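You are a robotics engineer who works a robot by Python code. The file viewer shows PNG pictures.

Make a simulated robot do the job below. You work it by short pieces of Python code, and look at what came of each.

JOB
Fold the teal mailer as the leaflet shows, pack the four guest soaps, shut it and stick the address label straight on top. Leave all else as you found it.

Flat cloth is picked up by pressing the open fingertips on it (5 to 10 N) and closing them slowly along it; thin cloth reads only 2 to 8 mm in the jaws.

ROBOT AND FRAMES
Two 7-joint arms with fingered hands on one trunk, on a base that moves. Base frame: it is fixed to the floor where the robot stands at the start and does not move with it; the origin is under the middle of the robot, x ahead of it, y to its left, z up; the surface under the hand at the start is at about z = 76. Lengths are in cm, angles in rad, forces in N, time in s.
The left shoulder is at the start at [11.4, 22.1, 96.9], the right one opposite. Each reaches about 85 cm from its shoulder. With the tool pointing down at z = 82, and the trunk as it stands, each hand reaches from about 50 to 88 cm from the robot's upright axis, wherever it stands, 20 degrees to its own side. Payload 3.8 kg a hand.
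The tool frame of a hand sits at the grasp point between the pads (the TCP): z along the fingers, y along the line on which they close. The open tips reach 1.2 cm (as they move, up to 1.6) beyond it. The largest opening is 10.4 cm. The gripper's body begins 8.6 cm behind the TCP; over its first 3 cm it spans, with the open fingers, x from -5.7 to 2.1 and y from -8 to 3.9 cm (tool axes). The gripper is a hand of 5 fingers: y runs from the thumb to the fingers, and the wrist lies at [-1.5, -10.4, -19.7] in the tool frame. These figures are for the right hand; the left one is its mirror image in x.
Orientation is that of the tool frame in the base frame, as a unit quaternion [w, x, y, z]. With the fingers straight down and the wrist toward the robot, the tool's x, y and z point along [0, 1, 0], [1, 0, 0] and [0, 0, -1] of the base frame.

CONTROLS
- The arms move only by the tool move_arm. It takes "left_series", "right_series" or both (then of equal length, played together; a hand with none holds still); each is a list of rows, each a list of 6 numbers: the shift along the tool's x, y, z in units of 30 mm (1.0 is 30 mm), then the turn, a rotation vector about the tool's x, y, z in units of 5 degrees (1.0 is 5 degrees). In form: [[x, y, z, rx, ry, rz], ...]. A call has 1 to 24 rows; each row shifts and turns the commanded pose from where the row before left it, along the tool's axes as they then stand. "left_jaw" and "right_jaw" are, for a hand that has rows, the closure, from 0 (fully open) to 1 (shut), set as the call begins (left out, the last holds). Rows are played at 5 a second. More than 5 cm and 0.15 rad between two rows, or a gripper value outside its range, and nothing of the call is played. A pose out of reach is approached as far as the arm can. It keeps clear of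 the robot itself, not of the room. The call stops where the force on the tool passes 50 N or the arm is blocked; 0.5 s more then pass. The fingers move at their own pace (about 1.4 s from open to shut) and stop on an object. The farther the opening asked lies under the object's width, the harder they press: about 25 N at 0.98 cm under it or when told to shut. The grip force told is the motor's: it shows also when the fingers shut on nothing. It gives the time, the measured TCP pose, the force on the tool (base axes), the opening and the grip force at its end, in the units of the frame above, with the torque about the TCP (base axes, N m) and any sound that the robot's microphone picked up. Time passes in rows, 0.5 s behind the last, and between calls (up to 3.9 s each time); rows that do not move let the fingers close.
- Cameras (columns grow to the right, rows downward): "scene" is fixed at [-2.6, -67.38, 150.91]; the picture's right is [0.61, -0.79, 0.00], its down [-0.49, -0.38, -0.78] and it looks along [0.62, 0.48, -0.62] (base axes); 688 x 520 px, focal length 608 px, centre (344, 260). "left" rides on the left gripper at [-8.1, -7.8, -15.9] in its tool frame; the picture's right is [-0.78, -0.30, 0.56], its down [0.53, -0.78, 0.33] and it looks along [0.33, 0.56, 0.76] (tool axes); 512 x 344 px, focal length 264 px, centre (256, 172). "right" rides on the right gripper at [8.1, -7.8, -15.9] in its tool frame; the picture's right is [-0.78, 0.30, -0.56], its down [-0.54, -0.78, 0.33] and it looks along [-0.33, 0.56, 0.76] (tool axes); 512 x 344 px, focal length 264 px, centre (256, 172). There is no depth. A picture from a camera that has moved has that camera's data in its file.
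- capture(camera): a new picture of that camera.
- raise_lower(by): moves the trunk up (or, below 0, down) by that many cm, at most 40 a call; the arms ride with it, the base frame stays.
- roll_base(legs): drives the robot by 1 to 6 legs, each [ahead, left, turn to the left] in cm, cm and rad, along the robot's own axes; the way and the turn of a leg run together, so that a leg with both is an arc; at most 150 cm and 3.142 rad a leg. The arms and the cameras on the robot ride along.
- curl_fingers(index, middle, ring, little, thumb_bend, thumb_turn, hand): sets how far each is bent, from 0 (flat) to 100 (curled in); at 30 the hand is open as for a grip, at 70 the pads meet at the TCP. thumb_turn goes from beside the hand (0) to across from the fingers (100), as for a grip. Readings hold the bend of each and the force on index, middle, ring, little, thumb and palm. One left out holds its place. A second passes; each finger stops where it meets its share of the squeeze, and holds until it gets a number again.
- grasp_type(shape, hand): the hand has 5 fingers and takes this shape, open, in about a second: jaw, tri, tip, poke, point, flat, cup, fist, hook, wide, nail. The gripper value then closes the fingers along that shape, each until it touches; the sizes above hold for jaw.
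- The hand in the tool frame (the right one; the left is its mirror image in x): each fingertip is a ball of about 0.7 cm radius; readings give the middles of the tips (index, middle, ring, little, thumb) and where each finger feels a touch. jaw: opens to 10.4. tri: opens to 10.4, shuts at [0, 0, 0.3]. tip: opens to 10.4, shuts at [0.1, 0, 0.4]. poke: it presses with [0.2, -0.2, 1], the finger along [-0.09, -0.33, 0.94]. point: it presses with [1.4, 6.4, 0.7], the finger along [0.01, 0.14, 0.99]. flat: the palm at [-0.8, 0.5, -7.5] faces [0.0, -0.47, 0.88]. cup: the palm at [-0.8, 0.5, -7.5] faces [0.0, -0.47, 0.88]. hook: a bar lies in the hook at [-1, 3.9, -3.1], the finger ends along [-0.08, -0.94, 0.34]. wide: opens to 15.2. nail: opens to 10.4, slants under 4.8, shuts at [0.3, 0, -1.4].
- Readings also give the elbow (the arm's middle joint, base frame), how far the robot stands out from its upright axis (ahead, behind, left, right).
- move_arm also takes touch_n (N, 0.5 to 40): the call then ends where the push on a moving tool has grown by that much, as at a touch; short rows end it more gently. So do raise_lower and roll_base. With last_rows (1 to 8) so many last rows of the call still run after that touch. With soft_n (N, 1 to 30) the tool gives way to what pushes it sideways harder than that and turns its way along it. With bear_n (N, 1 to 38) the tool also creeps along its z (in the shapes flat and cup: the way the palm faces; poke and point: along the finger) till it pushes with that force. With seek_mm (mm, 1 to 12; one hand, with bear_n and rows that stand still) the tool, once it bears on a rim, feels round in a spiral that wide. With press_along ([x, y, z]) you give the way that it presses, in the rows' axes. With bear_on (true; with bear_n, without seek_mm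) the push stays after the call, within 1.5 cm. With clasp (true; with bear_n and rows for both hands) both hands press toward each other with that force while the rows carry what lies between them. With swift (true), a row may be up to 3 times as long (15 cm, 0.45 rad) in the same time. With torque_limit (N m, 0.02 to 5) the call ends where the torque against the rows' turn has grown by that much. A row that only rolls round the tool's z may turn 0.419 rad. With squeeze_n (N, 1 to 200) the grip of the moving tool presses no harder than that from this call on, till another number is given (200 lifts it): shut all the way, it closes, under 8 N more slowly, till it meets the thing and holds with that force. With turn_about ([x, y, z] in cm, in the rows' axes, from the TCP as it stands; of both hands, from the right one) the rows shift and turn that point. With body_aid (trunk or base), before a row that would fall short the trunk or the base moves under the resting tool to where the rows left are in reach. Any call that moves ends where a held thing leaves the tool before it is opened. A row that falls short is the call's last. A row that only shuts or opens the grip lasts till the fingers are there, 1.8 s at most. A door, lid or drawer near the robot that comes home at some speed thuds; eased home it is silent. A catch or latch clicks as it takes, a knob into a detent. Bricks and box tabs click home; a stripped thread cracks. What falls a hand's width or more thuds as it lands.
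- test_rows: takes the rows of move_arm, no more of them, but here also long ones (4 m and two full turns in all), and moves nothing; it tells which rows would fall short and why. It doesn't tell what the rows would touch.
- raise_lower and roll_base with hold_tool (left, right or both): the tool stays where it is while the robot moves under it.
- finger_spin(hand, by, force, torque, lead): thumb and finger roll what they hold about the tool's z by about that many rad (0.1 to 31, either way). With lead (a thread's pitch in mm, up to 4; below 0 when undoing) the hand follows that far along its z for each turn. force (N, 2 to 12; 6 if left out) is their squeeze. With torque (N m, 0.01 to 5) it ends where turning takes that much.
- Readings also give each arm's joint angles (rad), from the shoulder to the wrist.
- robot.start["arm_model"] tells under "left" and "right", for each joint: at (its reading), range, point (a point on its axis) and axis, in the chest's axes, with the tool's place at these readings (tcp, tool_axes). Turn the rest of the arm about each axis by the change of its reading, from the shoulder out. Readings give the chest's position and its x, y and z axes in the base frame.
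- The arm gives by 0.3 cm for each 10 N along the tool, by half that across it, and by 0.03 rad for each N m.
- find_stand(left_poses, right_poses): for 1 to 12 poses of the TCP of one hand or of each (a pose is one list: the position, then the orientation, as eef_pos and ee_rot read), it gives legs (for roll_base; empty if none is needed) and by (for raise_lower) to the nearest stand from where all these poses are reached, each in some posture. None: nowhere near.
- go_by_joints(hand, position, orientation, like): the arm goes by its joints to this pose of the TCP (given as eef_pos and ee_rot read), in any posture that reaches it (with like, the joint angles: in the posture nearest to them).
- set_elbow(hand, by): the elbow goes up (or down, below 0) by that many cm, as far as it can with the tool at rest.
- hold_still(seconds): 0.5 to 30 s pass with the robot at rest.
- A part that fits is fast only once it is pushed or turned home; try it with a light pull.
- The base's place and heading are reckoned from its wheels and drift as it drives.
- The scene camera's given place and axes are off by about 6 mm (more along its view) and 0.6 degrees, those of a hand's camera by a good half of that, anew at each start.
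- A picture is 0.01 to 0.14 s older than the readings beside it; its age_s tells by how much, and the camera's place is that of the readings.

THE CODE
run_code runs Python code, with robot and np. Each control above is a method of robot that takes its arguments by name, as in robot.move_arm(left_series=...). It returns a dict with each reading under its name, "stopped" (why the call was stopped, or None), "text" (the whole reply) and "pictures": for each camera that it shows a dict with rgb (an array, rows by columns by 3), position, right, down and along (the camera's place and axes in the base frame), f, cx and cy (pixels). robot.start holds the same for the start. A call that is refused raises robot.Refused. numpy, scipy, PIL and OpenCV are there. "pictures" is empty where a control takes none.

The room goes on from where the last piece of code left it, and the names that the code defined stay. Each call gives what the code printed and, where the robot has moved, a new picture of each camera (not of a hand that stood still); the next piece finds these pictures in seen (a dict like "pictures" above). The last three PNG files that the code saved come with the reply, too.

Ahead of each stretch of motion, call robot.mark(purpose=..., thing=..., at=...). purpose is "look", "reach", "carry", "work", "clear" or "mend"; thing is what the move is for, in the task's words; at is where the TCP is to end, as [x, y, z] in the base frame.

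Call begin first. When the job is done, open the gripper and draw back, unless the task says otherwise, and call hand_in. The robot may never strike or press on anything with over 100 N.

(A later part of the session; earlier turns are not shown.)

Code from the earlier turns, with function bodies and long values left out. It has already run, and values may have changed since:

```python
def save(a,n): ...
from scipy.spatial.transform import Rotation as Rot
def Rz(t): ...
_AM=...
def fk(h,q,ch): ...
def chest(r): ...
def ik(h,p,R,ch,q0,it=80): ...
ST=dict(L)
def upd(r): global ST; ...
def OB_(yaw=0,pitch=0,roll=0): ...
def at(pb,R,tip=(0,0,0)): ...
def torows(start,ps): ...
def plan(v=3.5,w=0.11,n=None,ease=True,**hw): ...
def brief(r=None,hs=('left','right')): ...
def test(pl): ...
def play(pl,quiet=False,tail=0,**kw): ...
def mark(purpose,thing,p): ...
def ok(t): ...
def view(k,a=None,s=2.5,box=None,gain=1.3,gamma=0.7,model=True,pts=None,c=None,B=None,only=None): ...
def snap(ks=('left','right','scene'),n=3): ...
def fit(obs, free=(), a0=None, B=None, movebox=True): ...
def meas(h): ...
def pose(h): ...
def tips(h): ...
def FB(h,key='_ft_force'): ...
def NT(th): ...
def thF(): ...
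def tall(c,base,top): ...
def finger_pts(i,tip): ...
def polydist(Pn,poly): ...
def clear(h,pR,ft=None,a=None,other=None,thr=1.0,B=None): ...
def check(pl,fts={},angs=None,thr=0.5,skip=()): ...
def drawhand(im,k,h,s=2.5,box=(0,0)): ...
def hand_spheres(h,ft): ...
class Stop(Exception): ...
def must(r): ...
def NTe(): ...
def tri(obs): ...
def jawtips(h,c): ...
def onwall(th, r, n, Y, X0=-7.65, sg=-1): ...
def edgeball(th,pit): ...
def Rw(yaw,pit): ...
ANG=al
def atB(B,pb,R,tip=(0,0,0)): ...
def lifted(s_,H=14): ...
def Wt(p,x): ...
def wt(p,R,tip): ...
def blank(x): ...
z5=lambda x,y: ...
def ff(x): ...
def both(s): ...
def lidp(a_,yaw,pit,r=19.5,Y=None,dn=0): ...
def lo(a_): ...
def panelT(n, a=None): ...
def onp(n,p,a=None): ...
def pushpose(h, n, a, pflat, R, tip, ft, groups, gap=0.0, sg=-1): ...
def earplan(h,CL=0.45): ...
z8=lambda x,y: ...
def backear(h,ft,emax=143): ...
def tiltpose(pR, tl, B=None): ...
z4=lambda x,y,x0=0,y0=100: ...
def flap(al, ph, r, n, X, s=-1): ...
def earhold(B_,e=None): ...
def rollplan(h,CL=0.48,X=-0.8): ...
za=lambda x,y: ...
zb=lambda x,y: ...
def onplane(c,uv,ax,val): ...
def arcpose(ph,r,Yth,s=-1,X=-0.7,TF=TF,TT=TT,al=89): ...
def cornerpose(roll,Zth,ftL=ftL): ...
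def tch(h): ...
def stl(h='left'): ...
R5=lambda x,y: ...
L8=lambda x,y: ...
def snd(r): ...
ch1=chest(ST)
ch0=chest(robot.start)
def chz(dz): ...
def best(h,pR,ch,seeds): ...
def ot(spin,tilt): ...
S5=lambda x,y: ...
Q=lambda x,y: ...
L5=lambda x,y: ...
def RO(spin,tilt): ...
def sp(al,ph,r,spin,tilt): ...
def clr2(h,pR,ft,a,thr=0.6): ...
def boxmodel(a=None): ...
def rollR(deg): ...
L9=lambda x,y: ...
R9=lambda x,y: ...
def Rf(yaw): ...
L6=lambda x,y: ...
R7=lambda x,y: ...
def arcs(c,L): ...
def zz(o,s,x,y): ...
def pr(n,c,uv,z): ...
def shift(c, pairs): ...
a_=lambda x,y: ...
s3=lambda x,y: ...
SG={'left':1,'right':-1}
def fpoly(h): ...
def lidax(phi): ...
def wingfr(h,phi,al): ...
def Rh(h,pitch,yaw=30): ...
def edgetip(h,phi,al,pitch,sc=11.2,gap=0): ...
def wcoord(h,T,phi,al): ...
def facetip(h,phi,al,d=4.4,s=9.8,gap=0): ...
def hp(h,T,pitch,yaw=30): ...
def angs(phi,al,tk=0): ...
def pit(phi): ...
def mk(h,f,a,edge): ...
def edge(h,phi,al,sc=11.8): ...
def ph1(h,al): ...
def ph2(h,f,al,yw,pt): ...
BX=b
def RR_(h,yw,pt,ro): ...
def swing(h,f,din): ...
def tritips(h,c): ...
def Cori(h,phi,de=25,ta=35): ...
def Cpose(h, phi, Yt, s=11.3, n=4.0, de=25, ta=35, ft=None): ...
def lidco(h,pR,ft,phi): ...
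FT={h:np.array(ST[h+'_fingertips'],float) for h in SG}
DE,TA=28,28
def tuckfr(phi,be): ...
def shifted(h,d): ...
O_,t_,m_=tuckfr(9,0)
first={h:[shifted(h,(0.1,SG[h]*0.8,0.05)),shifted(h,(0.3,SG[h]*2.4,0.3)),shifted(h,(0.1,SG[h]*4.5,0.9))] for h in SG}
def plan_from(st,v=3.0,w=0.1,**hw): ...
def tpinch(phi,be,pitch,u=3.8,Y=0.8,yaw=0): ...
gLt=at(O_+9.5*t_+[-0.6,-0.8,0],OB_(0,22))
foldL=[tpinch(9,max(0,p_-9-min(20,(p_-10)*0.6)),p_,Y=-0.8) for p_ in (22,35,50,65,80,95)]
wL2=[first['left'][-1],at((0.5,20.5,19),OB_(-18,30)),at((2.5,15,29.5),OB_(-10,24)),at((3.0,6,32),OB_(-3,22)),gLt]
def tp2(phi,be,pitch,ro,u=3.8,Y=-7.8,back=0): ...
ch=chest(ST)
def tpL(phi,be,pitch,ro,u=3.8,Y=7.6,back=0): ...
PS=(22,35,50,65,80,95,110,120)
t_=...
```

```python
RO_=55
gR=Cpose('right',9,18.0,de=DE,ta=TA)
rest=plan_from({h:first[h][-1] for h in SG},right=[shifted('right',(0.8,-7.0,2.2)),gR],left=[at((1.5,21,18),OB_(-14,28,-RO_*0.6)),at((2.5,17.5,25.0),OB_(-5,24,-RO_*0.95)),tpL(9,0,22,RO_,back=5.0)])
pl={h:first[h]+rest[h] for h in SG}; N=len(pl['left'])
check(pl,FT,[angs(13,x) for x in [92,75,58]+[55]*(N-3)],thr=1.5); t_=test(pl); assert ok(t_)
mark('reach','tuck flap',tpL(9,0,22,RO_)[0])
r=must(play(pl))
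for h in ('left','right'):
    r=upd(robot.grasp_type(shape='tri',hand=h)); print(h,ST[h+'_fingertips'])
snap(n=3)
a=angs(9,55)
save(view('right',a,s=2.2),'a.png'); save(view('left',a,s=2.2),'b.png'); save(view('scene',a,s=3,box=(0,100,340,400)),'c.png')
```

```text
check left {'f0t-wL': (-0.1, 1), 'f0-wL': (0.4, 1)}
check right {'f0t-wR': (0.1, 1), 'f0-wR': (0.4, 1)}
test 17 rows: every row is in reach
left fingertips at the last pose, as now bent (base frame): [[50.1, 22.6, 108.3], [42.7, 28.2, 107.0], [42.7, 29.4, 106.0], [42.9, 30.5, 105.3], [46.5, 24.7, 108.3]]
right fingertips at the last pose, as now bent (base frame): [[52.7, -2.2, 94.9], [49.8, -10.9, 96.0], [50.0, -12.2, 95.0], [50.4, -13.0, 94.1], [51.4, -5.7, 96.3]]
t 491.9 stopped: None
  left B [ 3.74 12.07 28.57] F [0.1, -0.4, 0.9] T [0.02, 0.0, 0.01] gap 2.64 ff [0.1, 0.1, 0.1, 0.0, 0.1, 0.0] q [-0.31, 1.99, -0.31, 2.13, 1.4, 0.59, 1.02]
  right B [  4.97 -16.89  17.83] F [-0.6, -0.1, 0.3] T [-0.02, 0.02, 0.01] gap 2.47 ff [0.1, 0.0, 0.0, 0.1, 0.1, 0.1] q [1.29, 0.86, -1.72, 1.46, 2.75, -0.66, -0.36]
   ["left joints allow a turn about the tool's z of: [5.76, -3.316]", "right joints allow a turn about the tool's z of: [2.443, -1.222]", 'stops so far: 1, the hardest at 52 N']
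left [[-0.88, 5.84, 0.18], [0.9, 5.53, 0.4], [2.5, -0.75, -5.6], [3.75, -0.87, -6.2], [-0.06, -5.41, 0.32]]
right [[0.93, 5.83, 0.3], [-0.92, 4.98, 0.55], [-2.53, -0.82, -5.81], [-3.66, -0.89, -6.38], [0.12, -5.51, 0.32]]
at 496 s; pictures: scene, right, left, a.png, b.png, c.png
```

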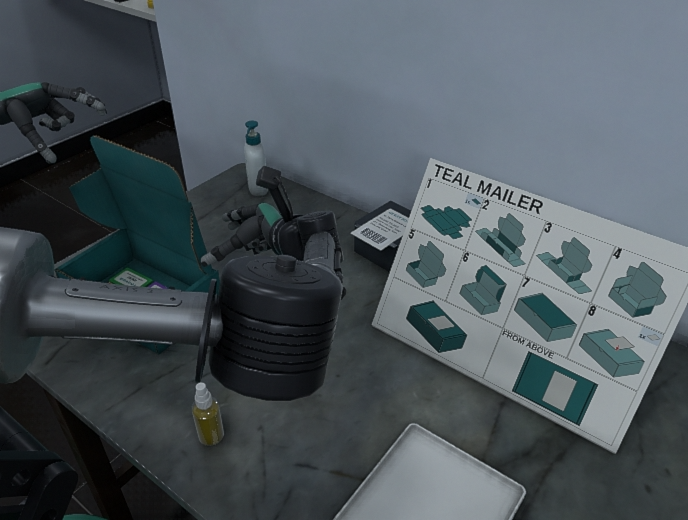

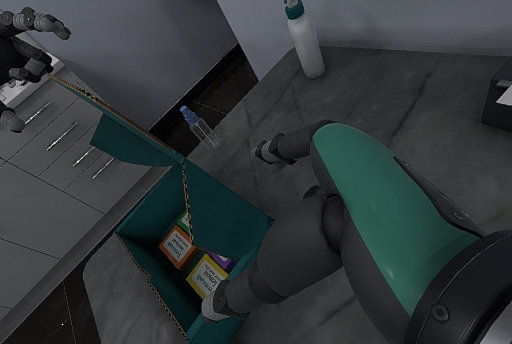

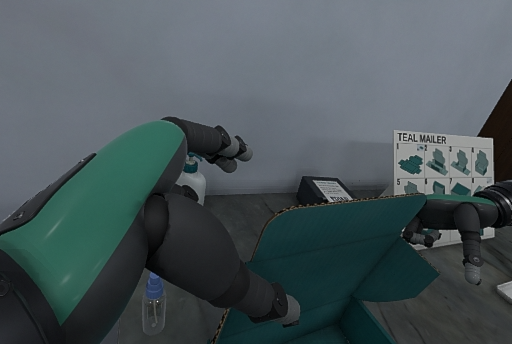

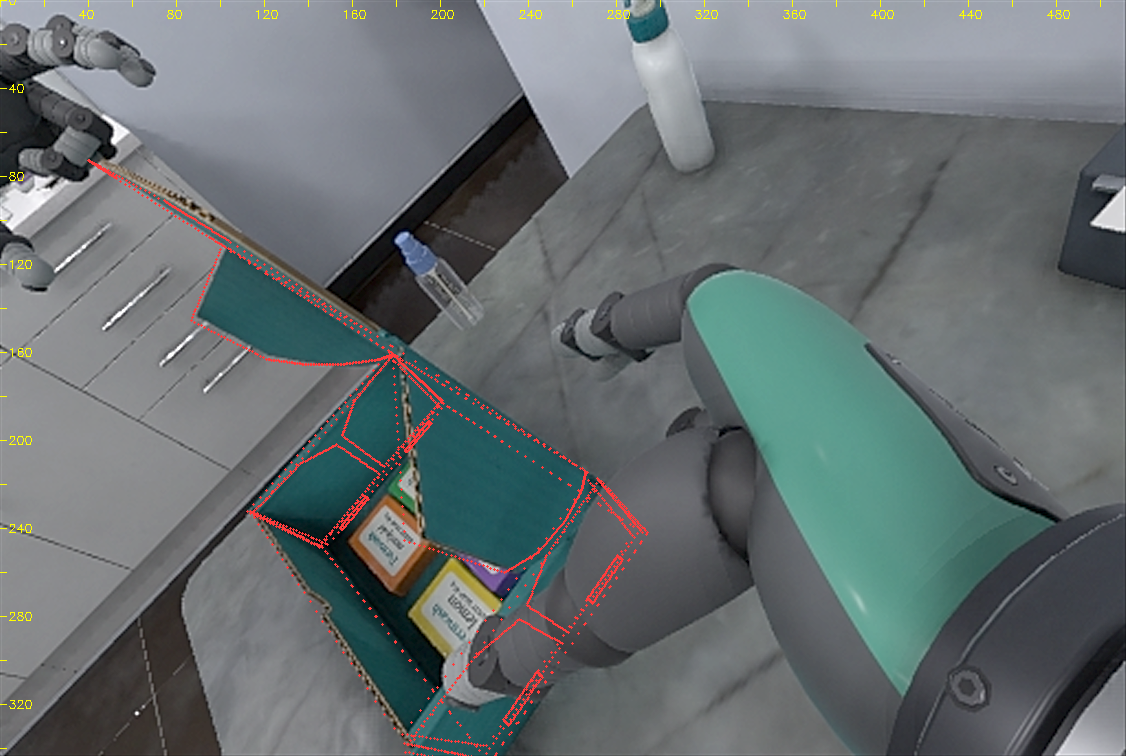

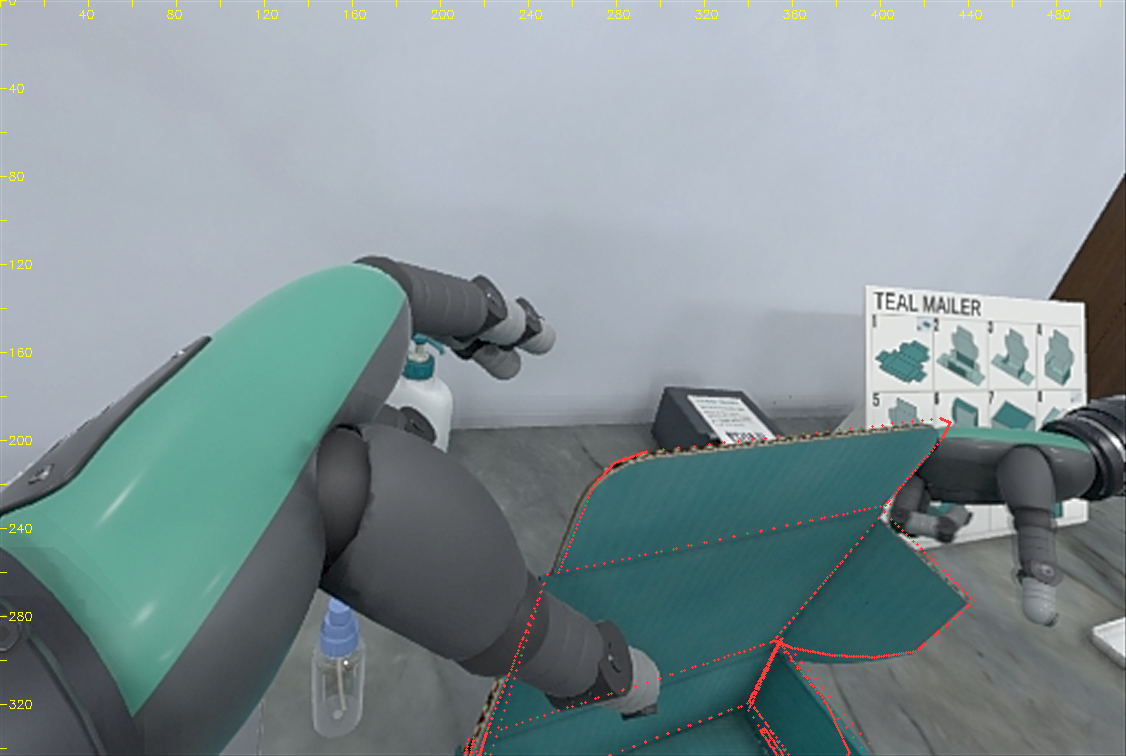

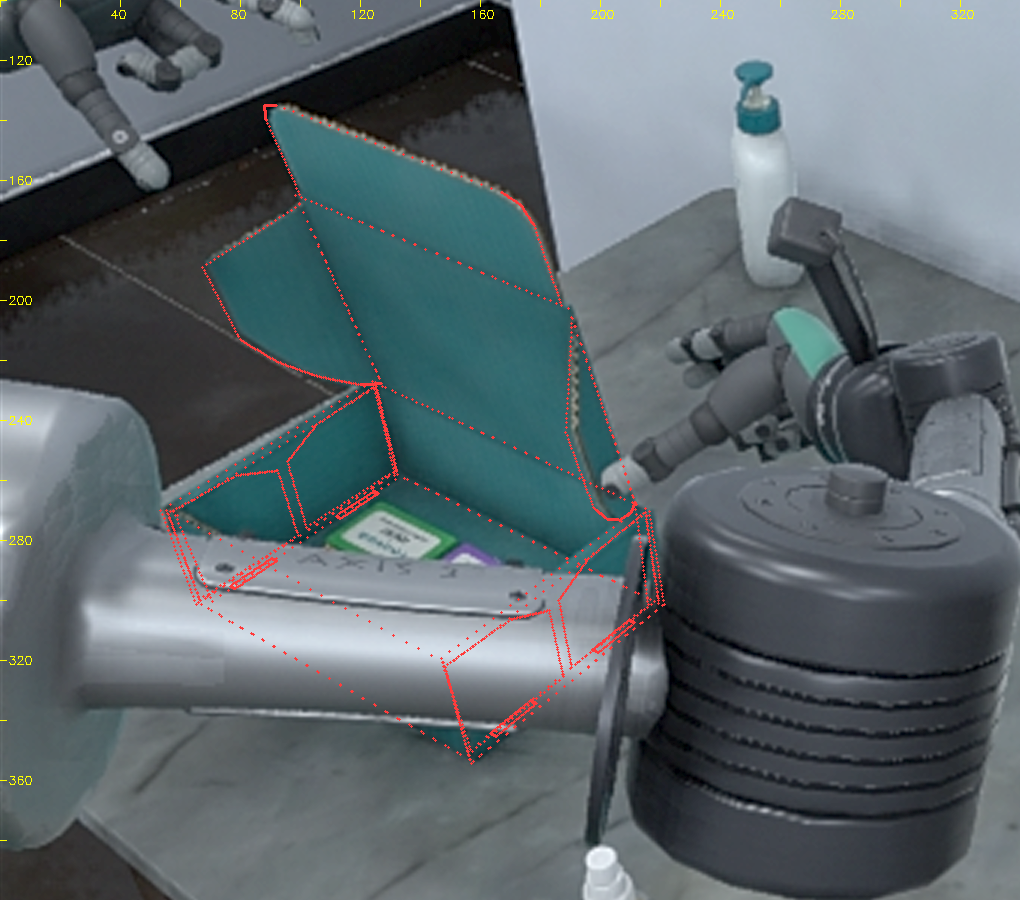

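```python
ANG.update(lid=9.4,wL=53,wR=53,tuck=0)
g=tpL(8.4,4,20,RO_)
pl=plan(v=1.6,left=[g]); r=must(play(pl,left_jaw=0.68))
r=upd(robot.move_arm(left_series=[[0.]*6]*2,left_jaw=1.0,squeeze_n=26)); brief(r,('left',)); print(ST['left_fingertips'],tch('left'))
snap(n=3)
a=angs(8,53,8)
save(view('right',a,s=4,box=(0,20,260,260)),'a.png'); save(view('scene',a,s=3,box=(0,100,340,400)),'c.png')
```

```text
t 499.8 stopped: None
  left B [ 4.75  7.8  26.09] F [0.0, 0.1, 0.1] T [-0.03, -0.03, 0.04] gap 3.36 ff [0.1, 0.1, 0.0, 0.0, 0.0, 0.0] q [-0.68, 1.85, 0.1, 2.13, 1.57, 0.43, 0.77]
   ["left joints allow a turn about the tool's z of: [4.887, -1.222]", 'stops so far: 1, the hardest at 52 N']
t 501.8 stopped: None
  left B [ 4.78  7.79 26.09] F [0.1, 0.4, 0.7] T [-0.02, 0.05, 0.04] gap 0.0 ff [13.9, 7.6, 0.1, 0.0, 21.5, 0.0] q [-0.68, 1.85, 0.1, 2.13, 1.58, 0.43, 0.76]
   ['left_mean force: [0.03, -0.07, 0.17]', 'left_touch: [[-1.24, -0.04, 0.45], [0.99, -0.13, 0.11], -, -, [-0.1, -0.46, 0.28]]', 'right_mean force: [0.02, -0.03, 0.1]', "left joints allow a turn about the tool's z of: [4.887, -1.222]", 'stops so far: 1, the hardest at 52 N']
[[-1.12, 0.38, 0.47], [0.99, 0.36, 0.2], [2.47, -0.71, -5.82], [3.54, -0.86, -6.55], [-0.1, -0.82, 0.19]] [[4.5, 6.71, 26.79], [4.96, 8.27, 25.22], None, None, [4.38, 7.5, 25.86]]
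at 504 s; pictures: scene, left, a.png, c.png
```

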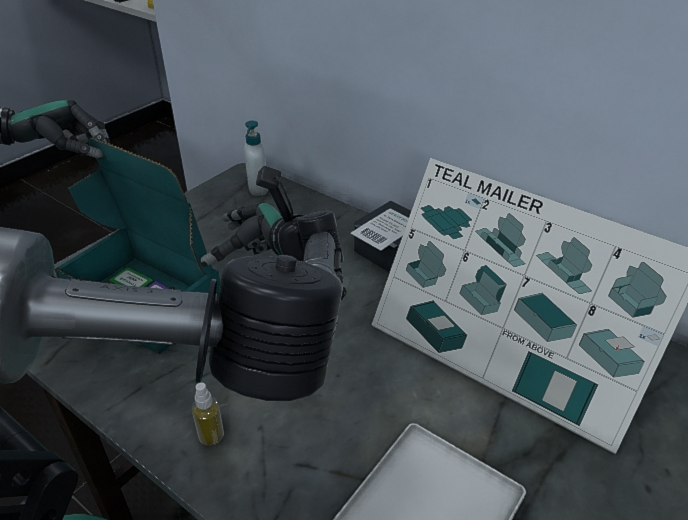

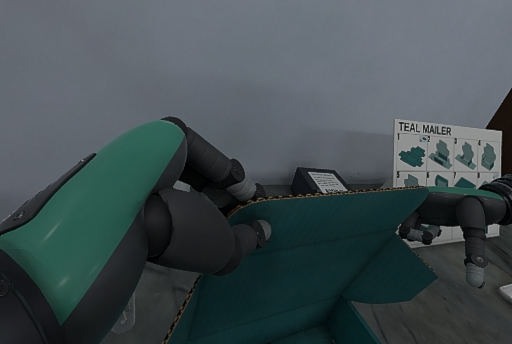

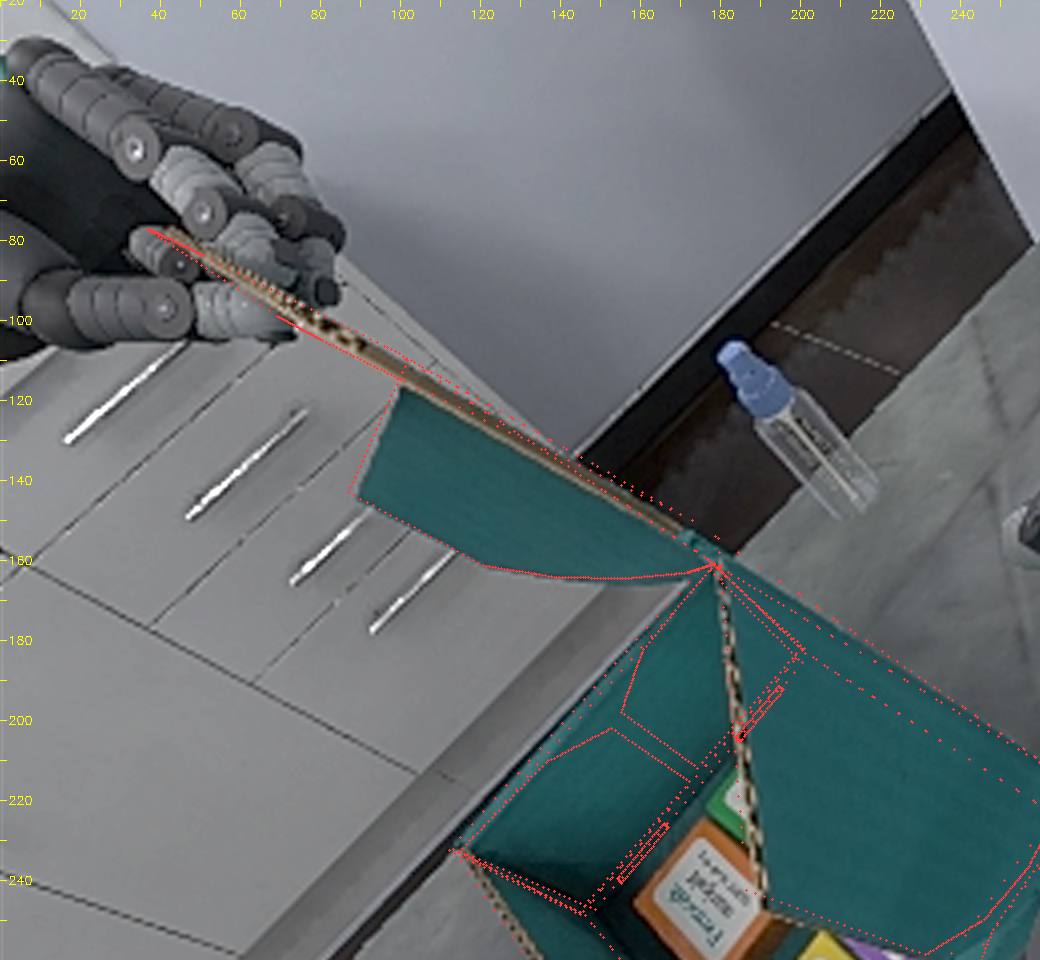

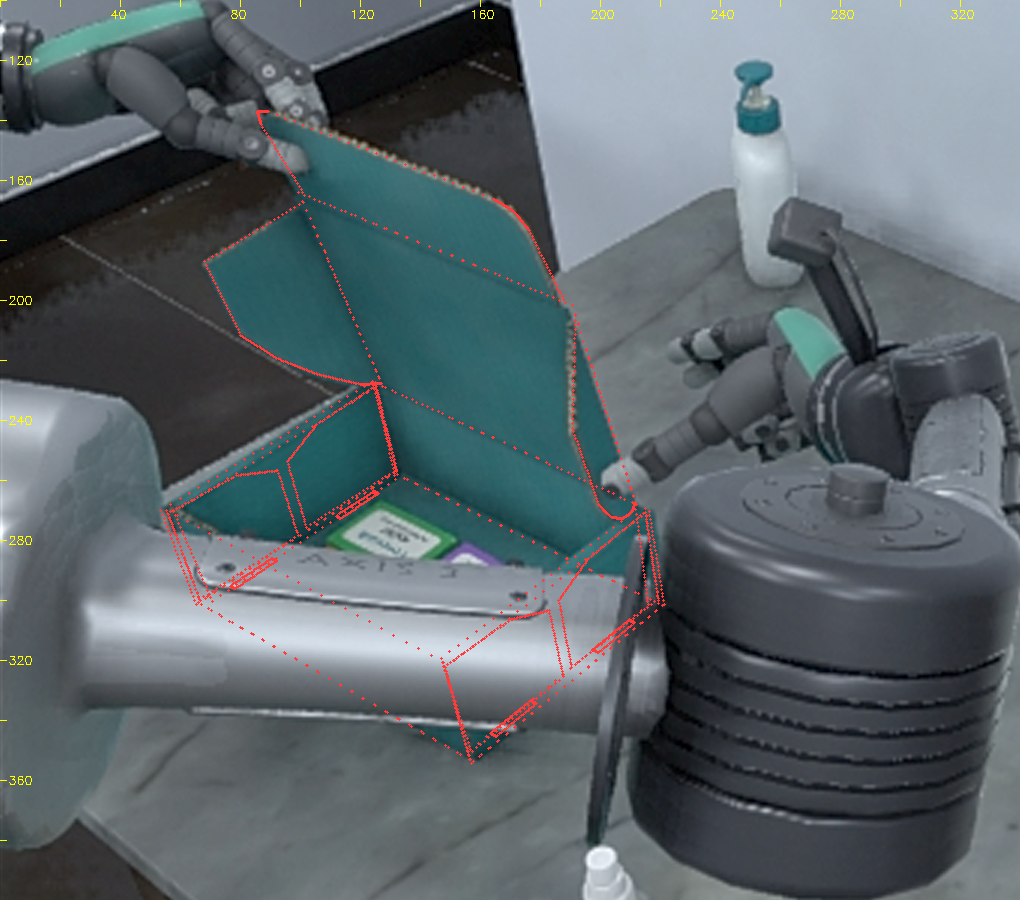

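```python
def lag(p_): return np.interp(p_,[20,42,112],[7,16,14])
def tf(p_,phi=9.3,lg=None): return tpL(phi,p_-phi-(lag(p_) if lg is None else lg),p_,RO_,Y=7.55)
mark('work','tuck flap',tf(112)[0])
pl={'left':[tf(p_) for p_ in (23,29,36,43,50,57,64,68)]}
r=must(play(pl)); print(tch('left'))
snap(n=3)
a=angs(9.3,53,44)
save(view('right',a,s=4,box=(0,20,260,260)),'a.png'); save(view('scene',a,s=3,box=(0,100,340,400)),'c.png')
```

```text
t 506.6 stopped: None
  left B [ 2.45  7.82 25.  ] F [-2.0, -1.0, 3.8] T [-0.07, 0.25, 0.02] gap 0.0 ff [19.8, 5.3, 0.0, 0.1, 23.7, 0.1] q [-1.17, 2.4, 0.03, 1.94, 1.73, 1.64, 0.29]
   ['left_touch: [[-1.02, 0.36, 0.44], [0.89, -0.38, 0.09], -, -, [0.04, -0.34, 0.28]]', 'left hand out of reach, approached as far as the arm can: row 7 (row 7: joint 1 at its end (1 is at the shoulder); short by 0.3 cm and 0.052 rad)', "left joints allow a turn about the tool's z of: [0.0, -3.84]", 'stops so far: 1, the hardest at 52 N']
[[2.07, 6.88, 25.66], [2.91, 8.25, 24.34], None, None, [2.41, 7.62, 24.67]]
at 509 s; pictures: scene, left, a.png, c.png
```

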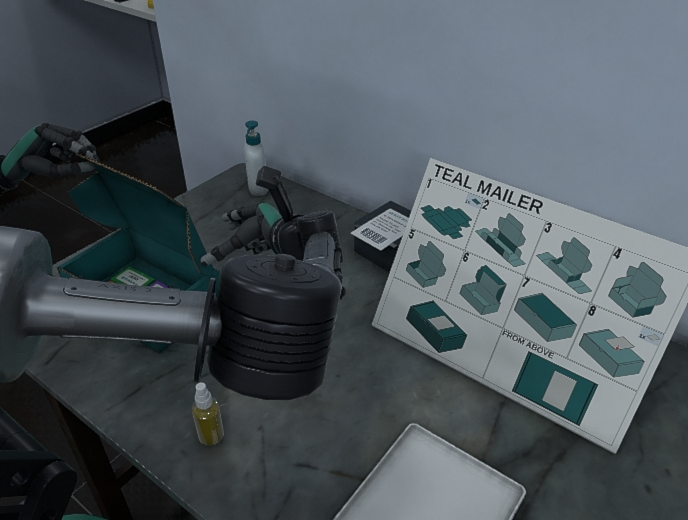

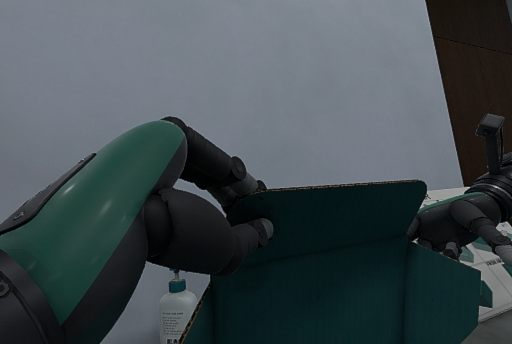

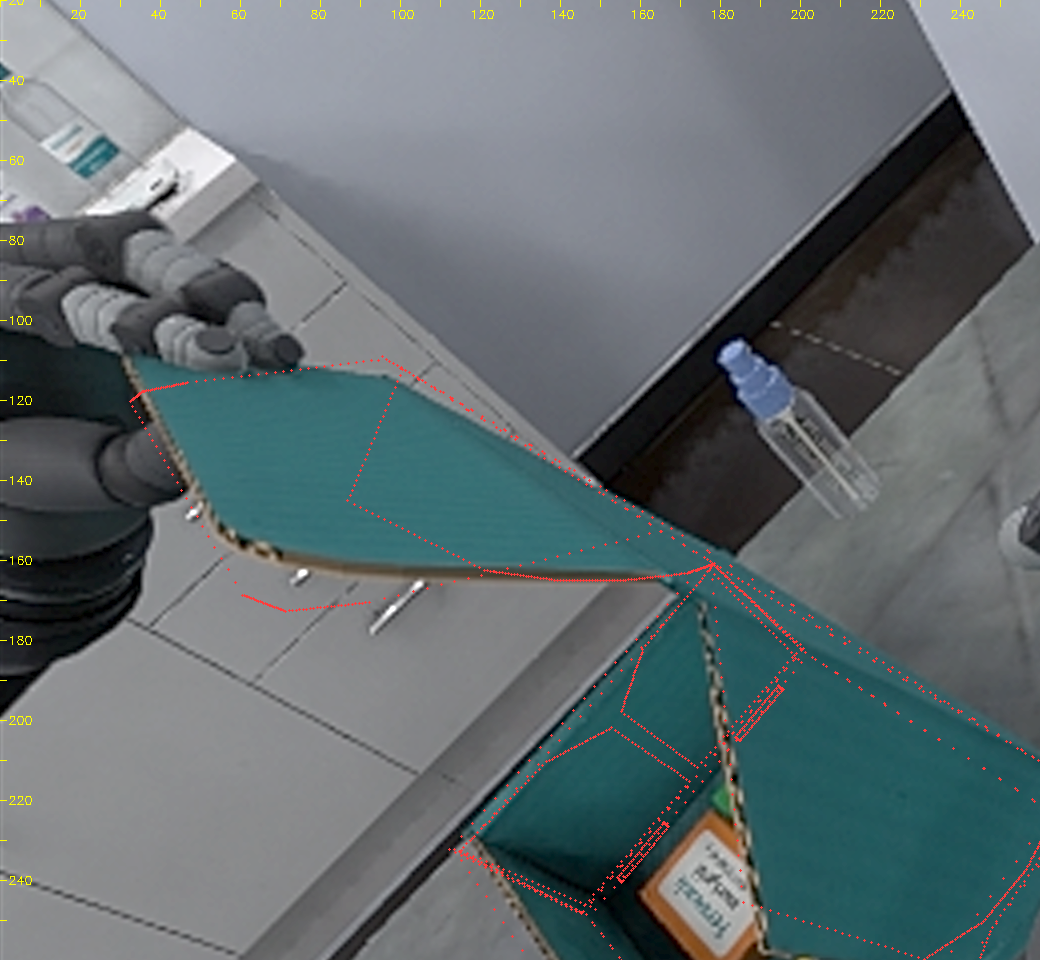

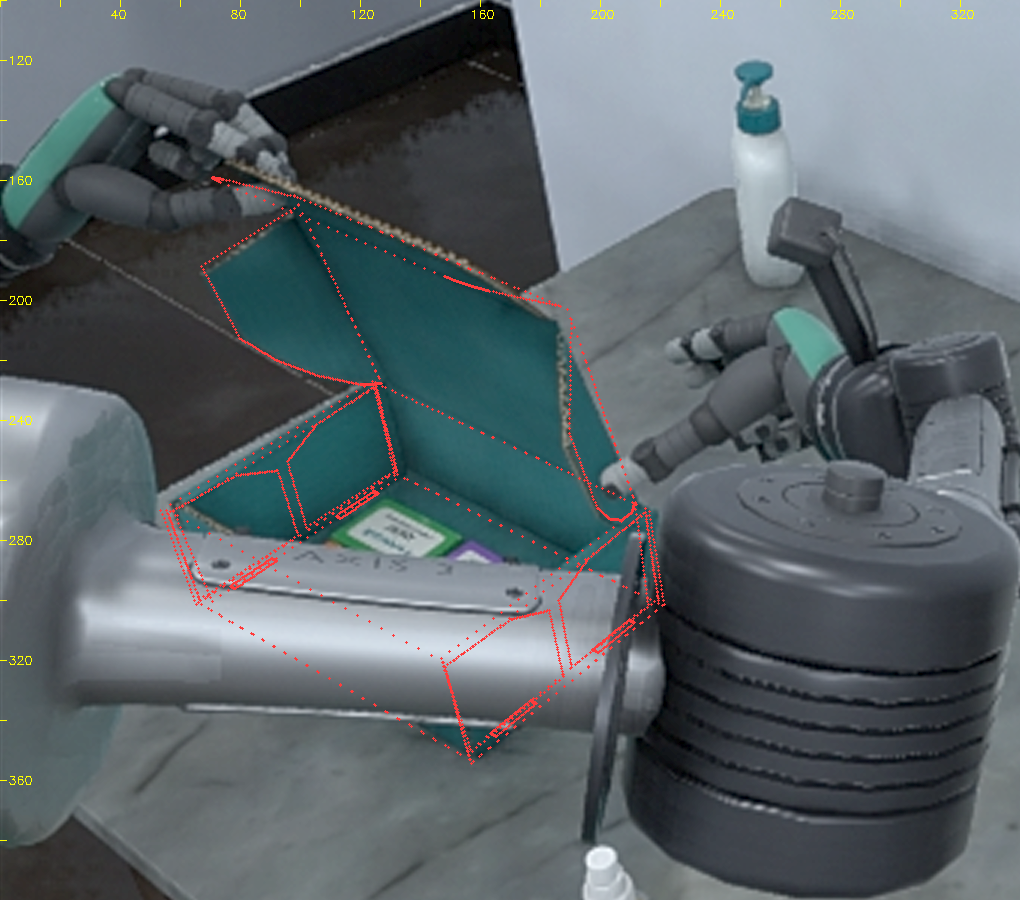

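```python
print(ST['left_elbow']); p,R=meas('left')
Rl=Rz(-BX['th'])@R; print('pitch',np.degrees(np.arctan2(Rl[2,1],Rl[0,1])),np.round(Rl[:,1],2))
t_=test({'left':[tf(p_) for p_ in (74,81,88,95,102,108,112)]})
r=upd(robot.set_elbow(hand='left',by=-25)); brief(r,('left',)); print(ST['left_elbow'],tch('left'))
t_=test({'left':[tf(p_) for p_ in (74,81,88,95,102,108,112)]})
```

```text
[23.72, 41.78, 129.47]
pitch 60.36871822267055 [ 0.49 -0.    0.87]
test 7 rows: left hand would fall short: row 1, 2, 3, 4, 5, 6, 7 (row 1: joint 1 at its end (1 is at the shoulder); short by 1.1 cm and 0.227 rad; another posture of the arm reaches the last pose; with body_aid the robot looks for a place from which the rows are in reach)
left fingertips at the last pose, as now bent (base frame): [[41.9, 17.7, 98.3], [43.3, 19.2, 98.4], [40.7, 25.5, 96.8], [41.3, 26.6, 97.0], [42.9, 18.6, 97.2]]
t 511.7 stopped: None
  left B [ 2.48  7.79 24.99] F [-1.8, -2.0, 4.0] T [-0.13, 0.25, 0.09] gap 0.0 ff [22.3, 3.7, 0.0, 0.1, 25.5, 0.0] q [-1.18, 2.4, 0.03, 1.94, 1.73, 1.64, 0.28]
   ['left_touch: [[-1.1, 0.27, 0.35], [0.66, -0.21, 0.11], -, -, [0.04, -0.41, 0.26]]', 'left hand out of reach, approached as far as the arm can: row 1', 'stops so far: 1, the hardest at 52 N']
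[23.9, 41.93, 129.26] [[1.96, 6.86, 25.63], [2.87, 8.06, 24.57], None, None, [2.4, 7.58, 24.6]]
test 7 rows: left hand would fall short: row 1, 2, 3, 4, 5, 6, 7 (row 1: joint 1 at its end (1 is at the shoulder); short by 1.1 cm and 0.209 rad; another posture of the arm reaches the last pose; with body_aid the robot looks for a place from which the rows are in reach)
left fingertips at the last pose, as now bent (base frame): [[41.9, 17.8, 98.4], [43.2, 19.1, 98.5], [40.6, 25.5, 96.8], [41.2, 26.7, 97.0], [42.9, 18.6, 97.2]]
at 512 s; pictures: scene
```

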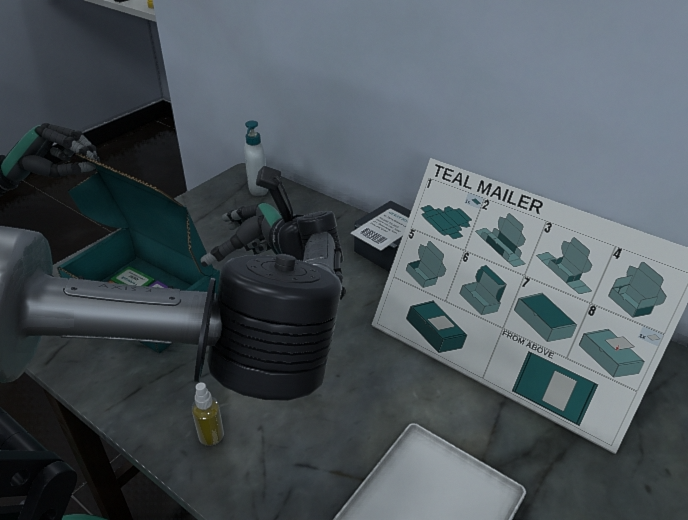

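```python
ch=chest(ST); q0=np.array(ST['left_joint angles'])
def swivel(h,q0,sgn,n=60,step=0.06):
    m=_AM[h]; q=q0.copy(); p0,R0,_,_=fk(h,q,ch); prev=None; out=[]
    for i in range(n):
        pp,RR,pts,axs=fk(h,q,ch); J=np.vstack([np.cross(axs,pp-pts).T/20,axs.T])
        nv=np.linalg.svd(J)[2][-1]; nv=nv*(sgn*np.sign(nv[0]) if prev is None else np.sign(nv@prev)); prev=nv
        e=np.r_[(p0-pp)/20,Rot.from_matrix(R0@RR.T).as_rotvec()]
        out.append((q.copy(),pts[3].copy())); q=q+step*nv+np.linalg.pinv(J)@e
    return out
for q_,e_ in swivel('left',q0,+1,n=64)[::4]: print(np.round(q_,2),np.round(e_,1))
```

```text
[-1.18  2.4   0.03  1.94  1.73  1.64  0.28] [ 23.6  41.8 129.2]
[-1.18  2.54 -0.05  1.94  1.83  1.77  0.31] [ 26.   38.7 130. ]
[-1.19  2.69 -0.13  1.94  1.95  1.89  0.35] [ 28.   35.3 130.3]
[-1.22  2.83 -0.2   1.94  2.07  2.01  0.41] [ 29.6  31.7 130.1]
[-1.25  2.96 -0.27  1.94  2.21  2.11  0.49] [ 30.7  28.2 129.5]
[-1.29  3.08 -0.34  1.94  2.35  2.2   0.58] [ 31.3  24.9 128.6]
[-1.33  3.19 -0.41  1.94  2.5   2.27  0.68] [ 31.6  21.8 127.4]
[-1.38  3.29 -0.48  1.94  2.66  2.33  0.79] [ 31.5  19.  126. ]
[-1.44  3.38 -0.55  1.94  2.82  2.36  0.91] [ 31.2  16.6 124.6]
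[-1.49  3.47 -0.62  1.94  2.98  2.38  1.04] [ 30.6  14.4 123. ]
[-1.56  3.54 -0.7   1.94  3.14  2.39  1.17] [ 29.9  12.5 121.4]
[-1.63  3.61 -0.79  1.94  3.3   2.38  1.29] [ 29.   10.8 119.7]
[-1.71  3.68 -0.88  1.94  3.45  2.37  1.41] [ 27.9   9.2 118. ]
[-1.8   3.73 -0.98  1.94  3.6   2.33  1.52] [ 26.6   7.9 116.1]
[-1.9   3.78 -1.1   1.94  3.74  2.29  1.62] [ 25.1   6.8 114.2]
[-2.01  3.82 -1.22  1.94  3.87  2.23  1.71] [ 23.5   6.  112.2]
at 512 s; pictures: none, as the robot has not moved
```

```python
for q_,e_ in swivel('left',q0,-1,n=64)[::3]: print(np.round(q_,2),np.round(e_,1))
```

```text
[-1.18  2.4   0.03  1.94  1.73  1.64  0.28] [ 23.6  41.8 129.2]
[-1.19  2.29  0.1   1.94  1.65  1.54  0.27] [ 21.7  43.9 128.3]
[-1.21  2.19  0.18  1.94  1.57  1.45  0.27] [ 19.7  45.7 127.2]
[-1.25  2.09  0.27  1.94  1.5   1.36  0.27] [ 17.7  47.1 126. ]
[-1.31  2.01  0.38  1.94  1.43  1.28  0.28] [ 15.9  48.2 124.7]
[-1.39  1.94  0.49  1.94  1.38  1.21  0.29] [ 14.4  48.9 123.6]
[-1.49  1.89  0.62  1.94  1.33  1.16  0.3 ] [ 13.1  49.4 122.6]
[-1.59  1.85  0.74  1.94  1.29  1.12  0.31] [ 12.1  49.7 121.8]
[-1.7   1.82  0.87  1.94  1.26  1.08  0.33] [ 11.3  49.9 121.1]
[-1.81  1.8   1.    1.94  1.23  1.06  0.34] [ 10.6  50.  120.5]
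[-1.93  1.79  1.14  1.94  1.2   1.03  0.35] [ 10.   50.1 120. ]
[-2.05  1.78  1.27  1.94  1.17  1.01  0.36] [  9.5  50.1 119.5]
[-2.17  1.77  1.4   1.94  1.15  0.99  0.37] [  9.   50.2 119. ]
[-2.29  1.77  1.53  1.94  1.13  0.97  0.38] [  8.5  50.2 118.6]
[-2.41  1.77  1.66  1.94  1.1   0.95  0.39] [  8.   50.2 118.1]
[-2.53  1.77  1.79  1.94  1.08  0.93  0.4 ] [  7.6  50.2 117.6]
[-2.65  1.78  1.92  1.94  1.05  0.91  0.42] [  7.1  50.1 117.2]
[-2.76  1.79  2.05  1.94  1.02  0.89  0.43] [  6.5  50.1 116.6]
[-2.88  1.81  2.18  1.94  0.99  0.87  0.45] [  6.  50. 116.]
[-2.99  1.83  2.31  1.94  0.95  0.84  0.48] [  5.3  49.8 115.3]
[-3.1   1.86  2.43  1.94  0.9   0.81  0.51] [  4.6  49.6 114.5]
[-3.19  1.9   2.56  1.94  0.84  0.78  0.55] [  3.7  49.3 113.5]
at 512 s; pictures: none, as the robot has not moved
```

```python
print(ch0,ch1,ch)
def track(h,path,chs,q_):
    out=[]
    for i,pR in enumerate(path):
        c_=chs[i] if isinstance(chs,list) else chs
        q_,e_,m__,pts=ik(h,pR[0],pR[1],c_,q_); out.append((q_,e_,m__,pts))
    return out
for dz in (-8,-12,-16,-20,-24):
    chs=[chz(x) for x in np.linspace(0,dz,6)]
    o1=track('left',[meas('left')]*6,chs,q0); o2=track('left',[tf(p_) for p_ in (68,78,88,98,106,112)],chs[-1],o1[-1][0])
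    o3=track('right',[meas('right')]*6,chs,np.array(ST['right_joint angles']))
    print('dz',dz)
    for o in (o1[2],o1[-1],o2[1],o2[3],o2[5],o3[-1]): print('    ',np.round(o[0],2),round(o[1],2),round(o[2],2),np.round(o[3][3]))
```

```text
(array([ 7.79,  0.08, 98.45]), array([[ 0.93,  0.  ,  0.37],
       [ 0.  ,  1.  ,  0.  ],
       [-0.37,  0.  ,  0.93]])) (array([ -1.66,   0.02, 124.48]), array([[ 1.  ,  0.  ,  0.05],
       [ 0.  ,  1.  ,  0.  ],
       [-0.05, -0.  ,  1.  ]])) (array([ -1.6 ,   0.03, 124.83]), array([[ 1.  ,  0.  ,  0.05],
       [ 0.  ,  1.  , -0.  ],
       [-0.05,  0.  ,  1.  ]]))
dz -8
     [-0.99  2.01  0.14  2.07  1.48  1.27  0.27] 0.0 0.17 [ 16.  48. 124.]
     [-0.07  1.67 -0.49  2.24  1.27  0.92  0.35] 0.0 0.28 [  8.  51. 117.]
     [ 0.03  1.42 -0.6   2.08  0.94  1.04  0.29] 0.0 0.43 [  7.  51. 110.]
     [ 0.06  1.14 -0.55  1.86  0.56  1.21  0.29] 0.0 0.66 [  6.  48. 102.]
     [ 0.09  0.9  -0.43  1.67  0.25  1.37  0.35] 0.0 0.64 [ 7. 44. 97.]
     [ 0.6   0.64 -0.42  1.74  1.67 -1.17  0.34] 0.0 0.77 [ 18. -39.  95.]
dz -12
     [-0.85  1.9   0.09  2.13  1.41  1.17  0.28] 0.0 0.3 [ 14.  50. 122.]
     [ 0.29  1.83 -0.75  2.36  1.37  0.95  0.35] 0.0 0.15 [  8.  51. 117.]
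     [ 0.32  1.62 -0.83  2.22  1.1   1.1   0.22] 0.0 0.29 [  9.  51. 111.]
     [ 0.23  1.37 -0.72  2.01  0.78  1.25  0.15] 0.0 0.5 [  9.  50. 104.]
     [ 0.14  1.11 -0.5   1.85  0.45  1.33  0.22] 0.0 0.67 [ 8. 48. 97.]
     [ 0.68  0.7  -0.41  1.85  1.7  -1.18  0.46] 0.0 0.67 [ 20. -40.  93.]
dz -16
     [-0.63  1.66  0.02  2.18  1.25  0.94  0.34] 0.0 0.33 [  9.  51. 117.]
     [ 0.62  1.95 -0.93  2.47  1.41  0.91  0.41] 0.0 0.05 [  7.  50. 116.]
     [ 0.65  1.76 -1.06  2.35  1.18  1.09  0.23] 0.0 0.16 [  8.  51. 111.]
     [ 0.56  1.55 -0.99  2.16  0.92  1.28  0.09] 0.0 0.36 [ 10.  51. 105.]
     [ 0.38  1.37 -0.76  2.    0.7   1.37  0.06] 0.0 0.51 [ 11.  50. 100.]
     [ 0.78  0.75 -0.39  1.94  1.73 -1.19  0.57] 0.0 0.58 [ 22. -41.  90.]
dz -20
     [-0.1   1.68 -0.46  2.24  1.27  0.92  0.34] 0.0 0.28 [  8.  51. 117.]
     [ 0.97  2.05 -1.08  2.51  1.41  0.8   0.52] 2.96 0.0 [  4.  49. 113.]
     [ 0.97  1.88 -1.21  2.46  1.22  1.03  0.29] 0.0 0.05 [  6.  51. 109.]
     [ 0.85  1.68 -1.17  2.28  1.    1.27  0.09] 0.0 0.23 [ 10.  52. 104.]
     [ 0.71  1.54 -1.02  2.14  0.83  1.39  0.  ] 0.0 0.38 [ 12.  51. 101.]
     [ 0.9   0.79 -0.38  2.    1.76 -1.21  0.68] 0.0 0.51 [ 24. -42.  87.]
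dz -24
     [ 0.03  1.76 -0.56  2.29  1.33  0.96  0.34] 0.0 0.23 [  9.  51. 118.]
     [ 1.35  2.15 -1.19  2.51  1.36  0.65  0.7 ] 8.02 0.0 [ -0.  48. 107.]
     [ 1.28  2.   -1.33  2.51  1.24  0.93  0.39] 2.69 0.0 [  4.  50. 105.]
     [ 1.1   1.8  -1.28  2.4   1.05  1.22  0.14] 0.0 0.12 [  9.  51. 103.]
     [ 0.98  1.66 -1.17  2.26  0.91  1.36  0.01] 0.0 0.26 [ 12.  52. 100.]
     [ 1.03  0.82 -0.36  2.05  1.8  -1.23  0.78] 0.0 0.46 [ 26. -43.  85.]
at 512 s; pictures: none, as the robot has not moved
```

```python
mark('work','tuck flap',meas('left')[0])
r=upd(robot.raise_lower(by=-12,hold_tool='both')); brief(r); print(ST['left_elbow'],ST['right_elbow'],tch('left'),ST['chest position'])
t_=test({'left':[tf(p_) for p_ in (67,74,81,88,95,102,108,112)]})
```

```text
t 514.8 stopped: None
  left B [ 2.45  7.83 25.16] F [-0.9, 0.1, 1.9] T [-0.1, 0.16, 0.05] gap 0.0 ff [21.1, 3.4, 0.0, 0.0, 24.3, 0.1] q [-0.41, 2.48, -0.35, 2.35, 1.75, 1.58, 0.36]
  right B [  4.91 -17.18  17.93] F [0.1, -0.4, 0.0] T [-0.04, 0.01, 0.04] gap 9.72 ff [0.0, 0.1, 0.0, 0.0, 0.0, 0.0] q [1.7, 1.07, -1.76, 1.82, 2.59, -0.63, 0.01]
   ['left_touch: [[-0.98, 0.26, 0.33], [0.67, -0.24, 0.26], -, -, [0.09, -0.43, 0.32]]', 'stops so far: 1, the hardest at 52 N']
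[20.88, 40.92, 128.67] [22.4, -46.27, 110.34] [[2.04, 7.0, 25.69], [2.94, 8.0, 24.61], None, None, [2.46, 7.62, 24.66]] [2.1, 0.0, 112.27]
test 8 rows: every row is in reach
left fingertips at the last pose, as now bent (base frame): [[42.0, 17.8, 98.2], [43.3, 19.1, 98.3], [40.7, 25.5, 96.6], [41.3, 26.6, 96.8], [43.0, 18.6, 97.0]]
at 515 s; pictures: scene
```

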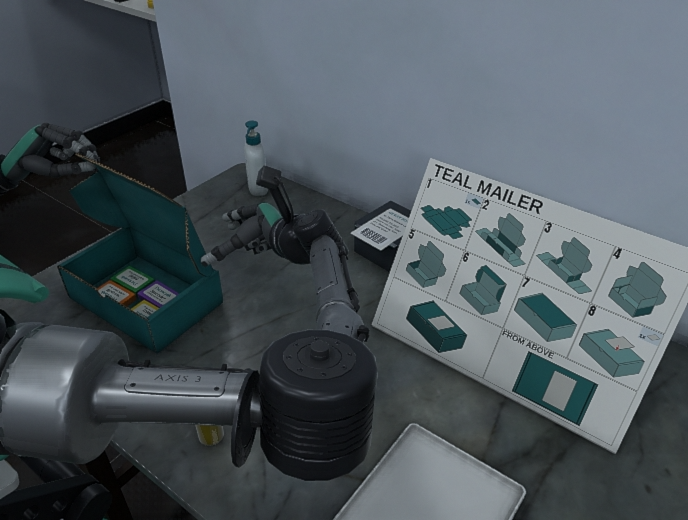

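```python
ch=chest(ST); q0=np.array(ST['left_joint angles'])
for q_,e_ in swivel('left',q0,-1,n=50)[::4]: print(np.round(q_,2),np.round(e_,1))
fp=[tf(p_) for p_ in (67,81,95,112)]
after=[(fp[-1][0]-fp[-1][1][:,2]*5,fp[-1][1]),at((-3,17,22),OB_(0,60,-58)),Cpose('left',9,18,de=DE,ta=TA),Cpose('left',9,11,de=DE,ta=TA),Cpose('left',35,11,de=DE,ta=TA),Cpose('left',57,11,de=DE,ta=TA)]
t_=test({'left':fp+after}); t_=test({'right':[Cpose('right',9,11,de=DE,ta=TA),Cpose('right',35,11,de=DE,ta=TA),Cpose('right',57,11,de=DE,ta=TA)]})
```

```text
[-0.41  2.48 -0.35  2.35  1.75  1.58  0.36] [ 20.7  40.9 128.7]
[-0.48  2.63 -0.36  2.35  1.84  1.73  0.4 ] [ 23.4  37.3 129.7]
[-0.54  2.78 -0.38  2.35  1.93  1.87  0.44] [ 25.8  33.4 130.1]
[-0.61  2.93 -0.41  2.35  2.03  2.    0.5 ] [ 27.9  29.5 129.8]
[-0.67  3.06 -0.44  2.35  2.15  2.12  0.58] [ 29.5  25.6 128.9]
[-0.73  3.19 -0.49  2.35  2.27  2.23  0.67] [ 30.7  22.  127.5]
[-0.8   3.31 -0.53  2.35  2.41  2.31  0.78] [ 31.5  18.8 125.8]
[-0.86  3.41 -0.58  2.35  2.56  2.38  0.9 ] [ 31.9  15.9 124. ]
[-0.93  3.5  -0.63  2.35  2.71  2.43  1.03] [ 32.1  13.5 122. ]
[-1.    3.58 -0.69  2.35  2.86  2.46  1.17] [ 32.   11.4 120.1]
[-1.07  3.65 -0.75  2.35  3.02  2.48  1.31] [ 31.8   9.6 118.1]
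[-1.14  3.72 -0.82  2.35  3.17  2.48  1.44] [ 31.4   8.  116. ]
[-1.23  3.78 -0.89  2.35  3.33  2.47  1.58] [ 30.8   6.6 113.9]
test 10 rows: every row is in reach
left fingertips at the last pose, as now bent (base frame): [[39.1, 19.6, 88.8], [40.0, 20.9, 87.8], [39.6, 27.3, 90.9], [40.3, 28.4, 90.5], [38.6, 20.9, 87.6]]
test 3 rows: every row is in reach
right fingertips at the last pose, as now bent (base frame): [[43.3, 4.2, 92.1], [44.8, 3.5, 91.3], [41.6, -4.8, 90.0], [42.4, -5.9, 89.8], [36.6, -1.7, 84.5]]
at 517 s; pictures: scene
```

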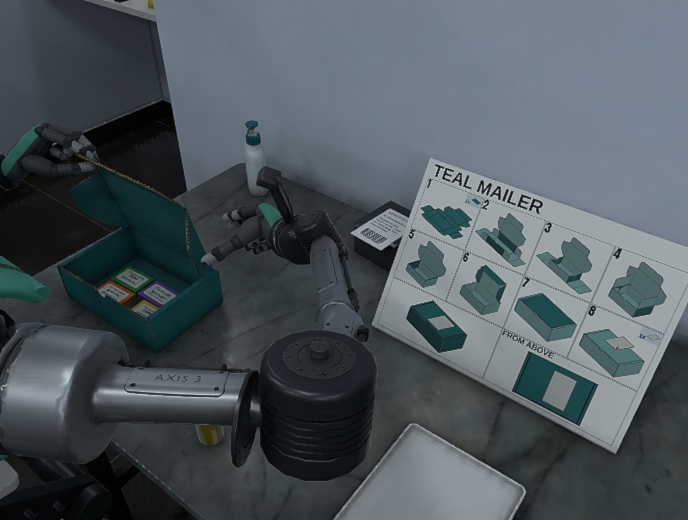

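```python
snap(n=4)
save(view('right',s=4,box=(0,60,290,344),model=False),'a.png'); save(view('scene',s=5,box=(40,130,240,360),model=False,gain=1.8),'c.png'); save(view('left',s=2.2,model=False),'b.png')
```

```text
at 522 s; pictures: a.png, c.png, b.png
```

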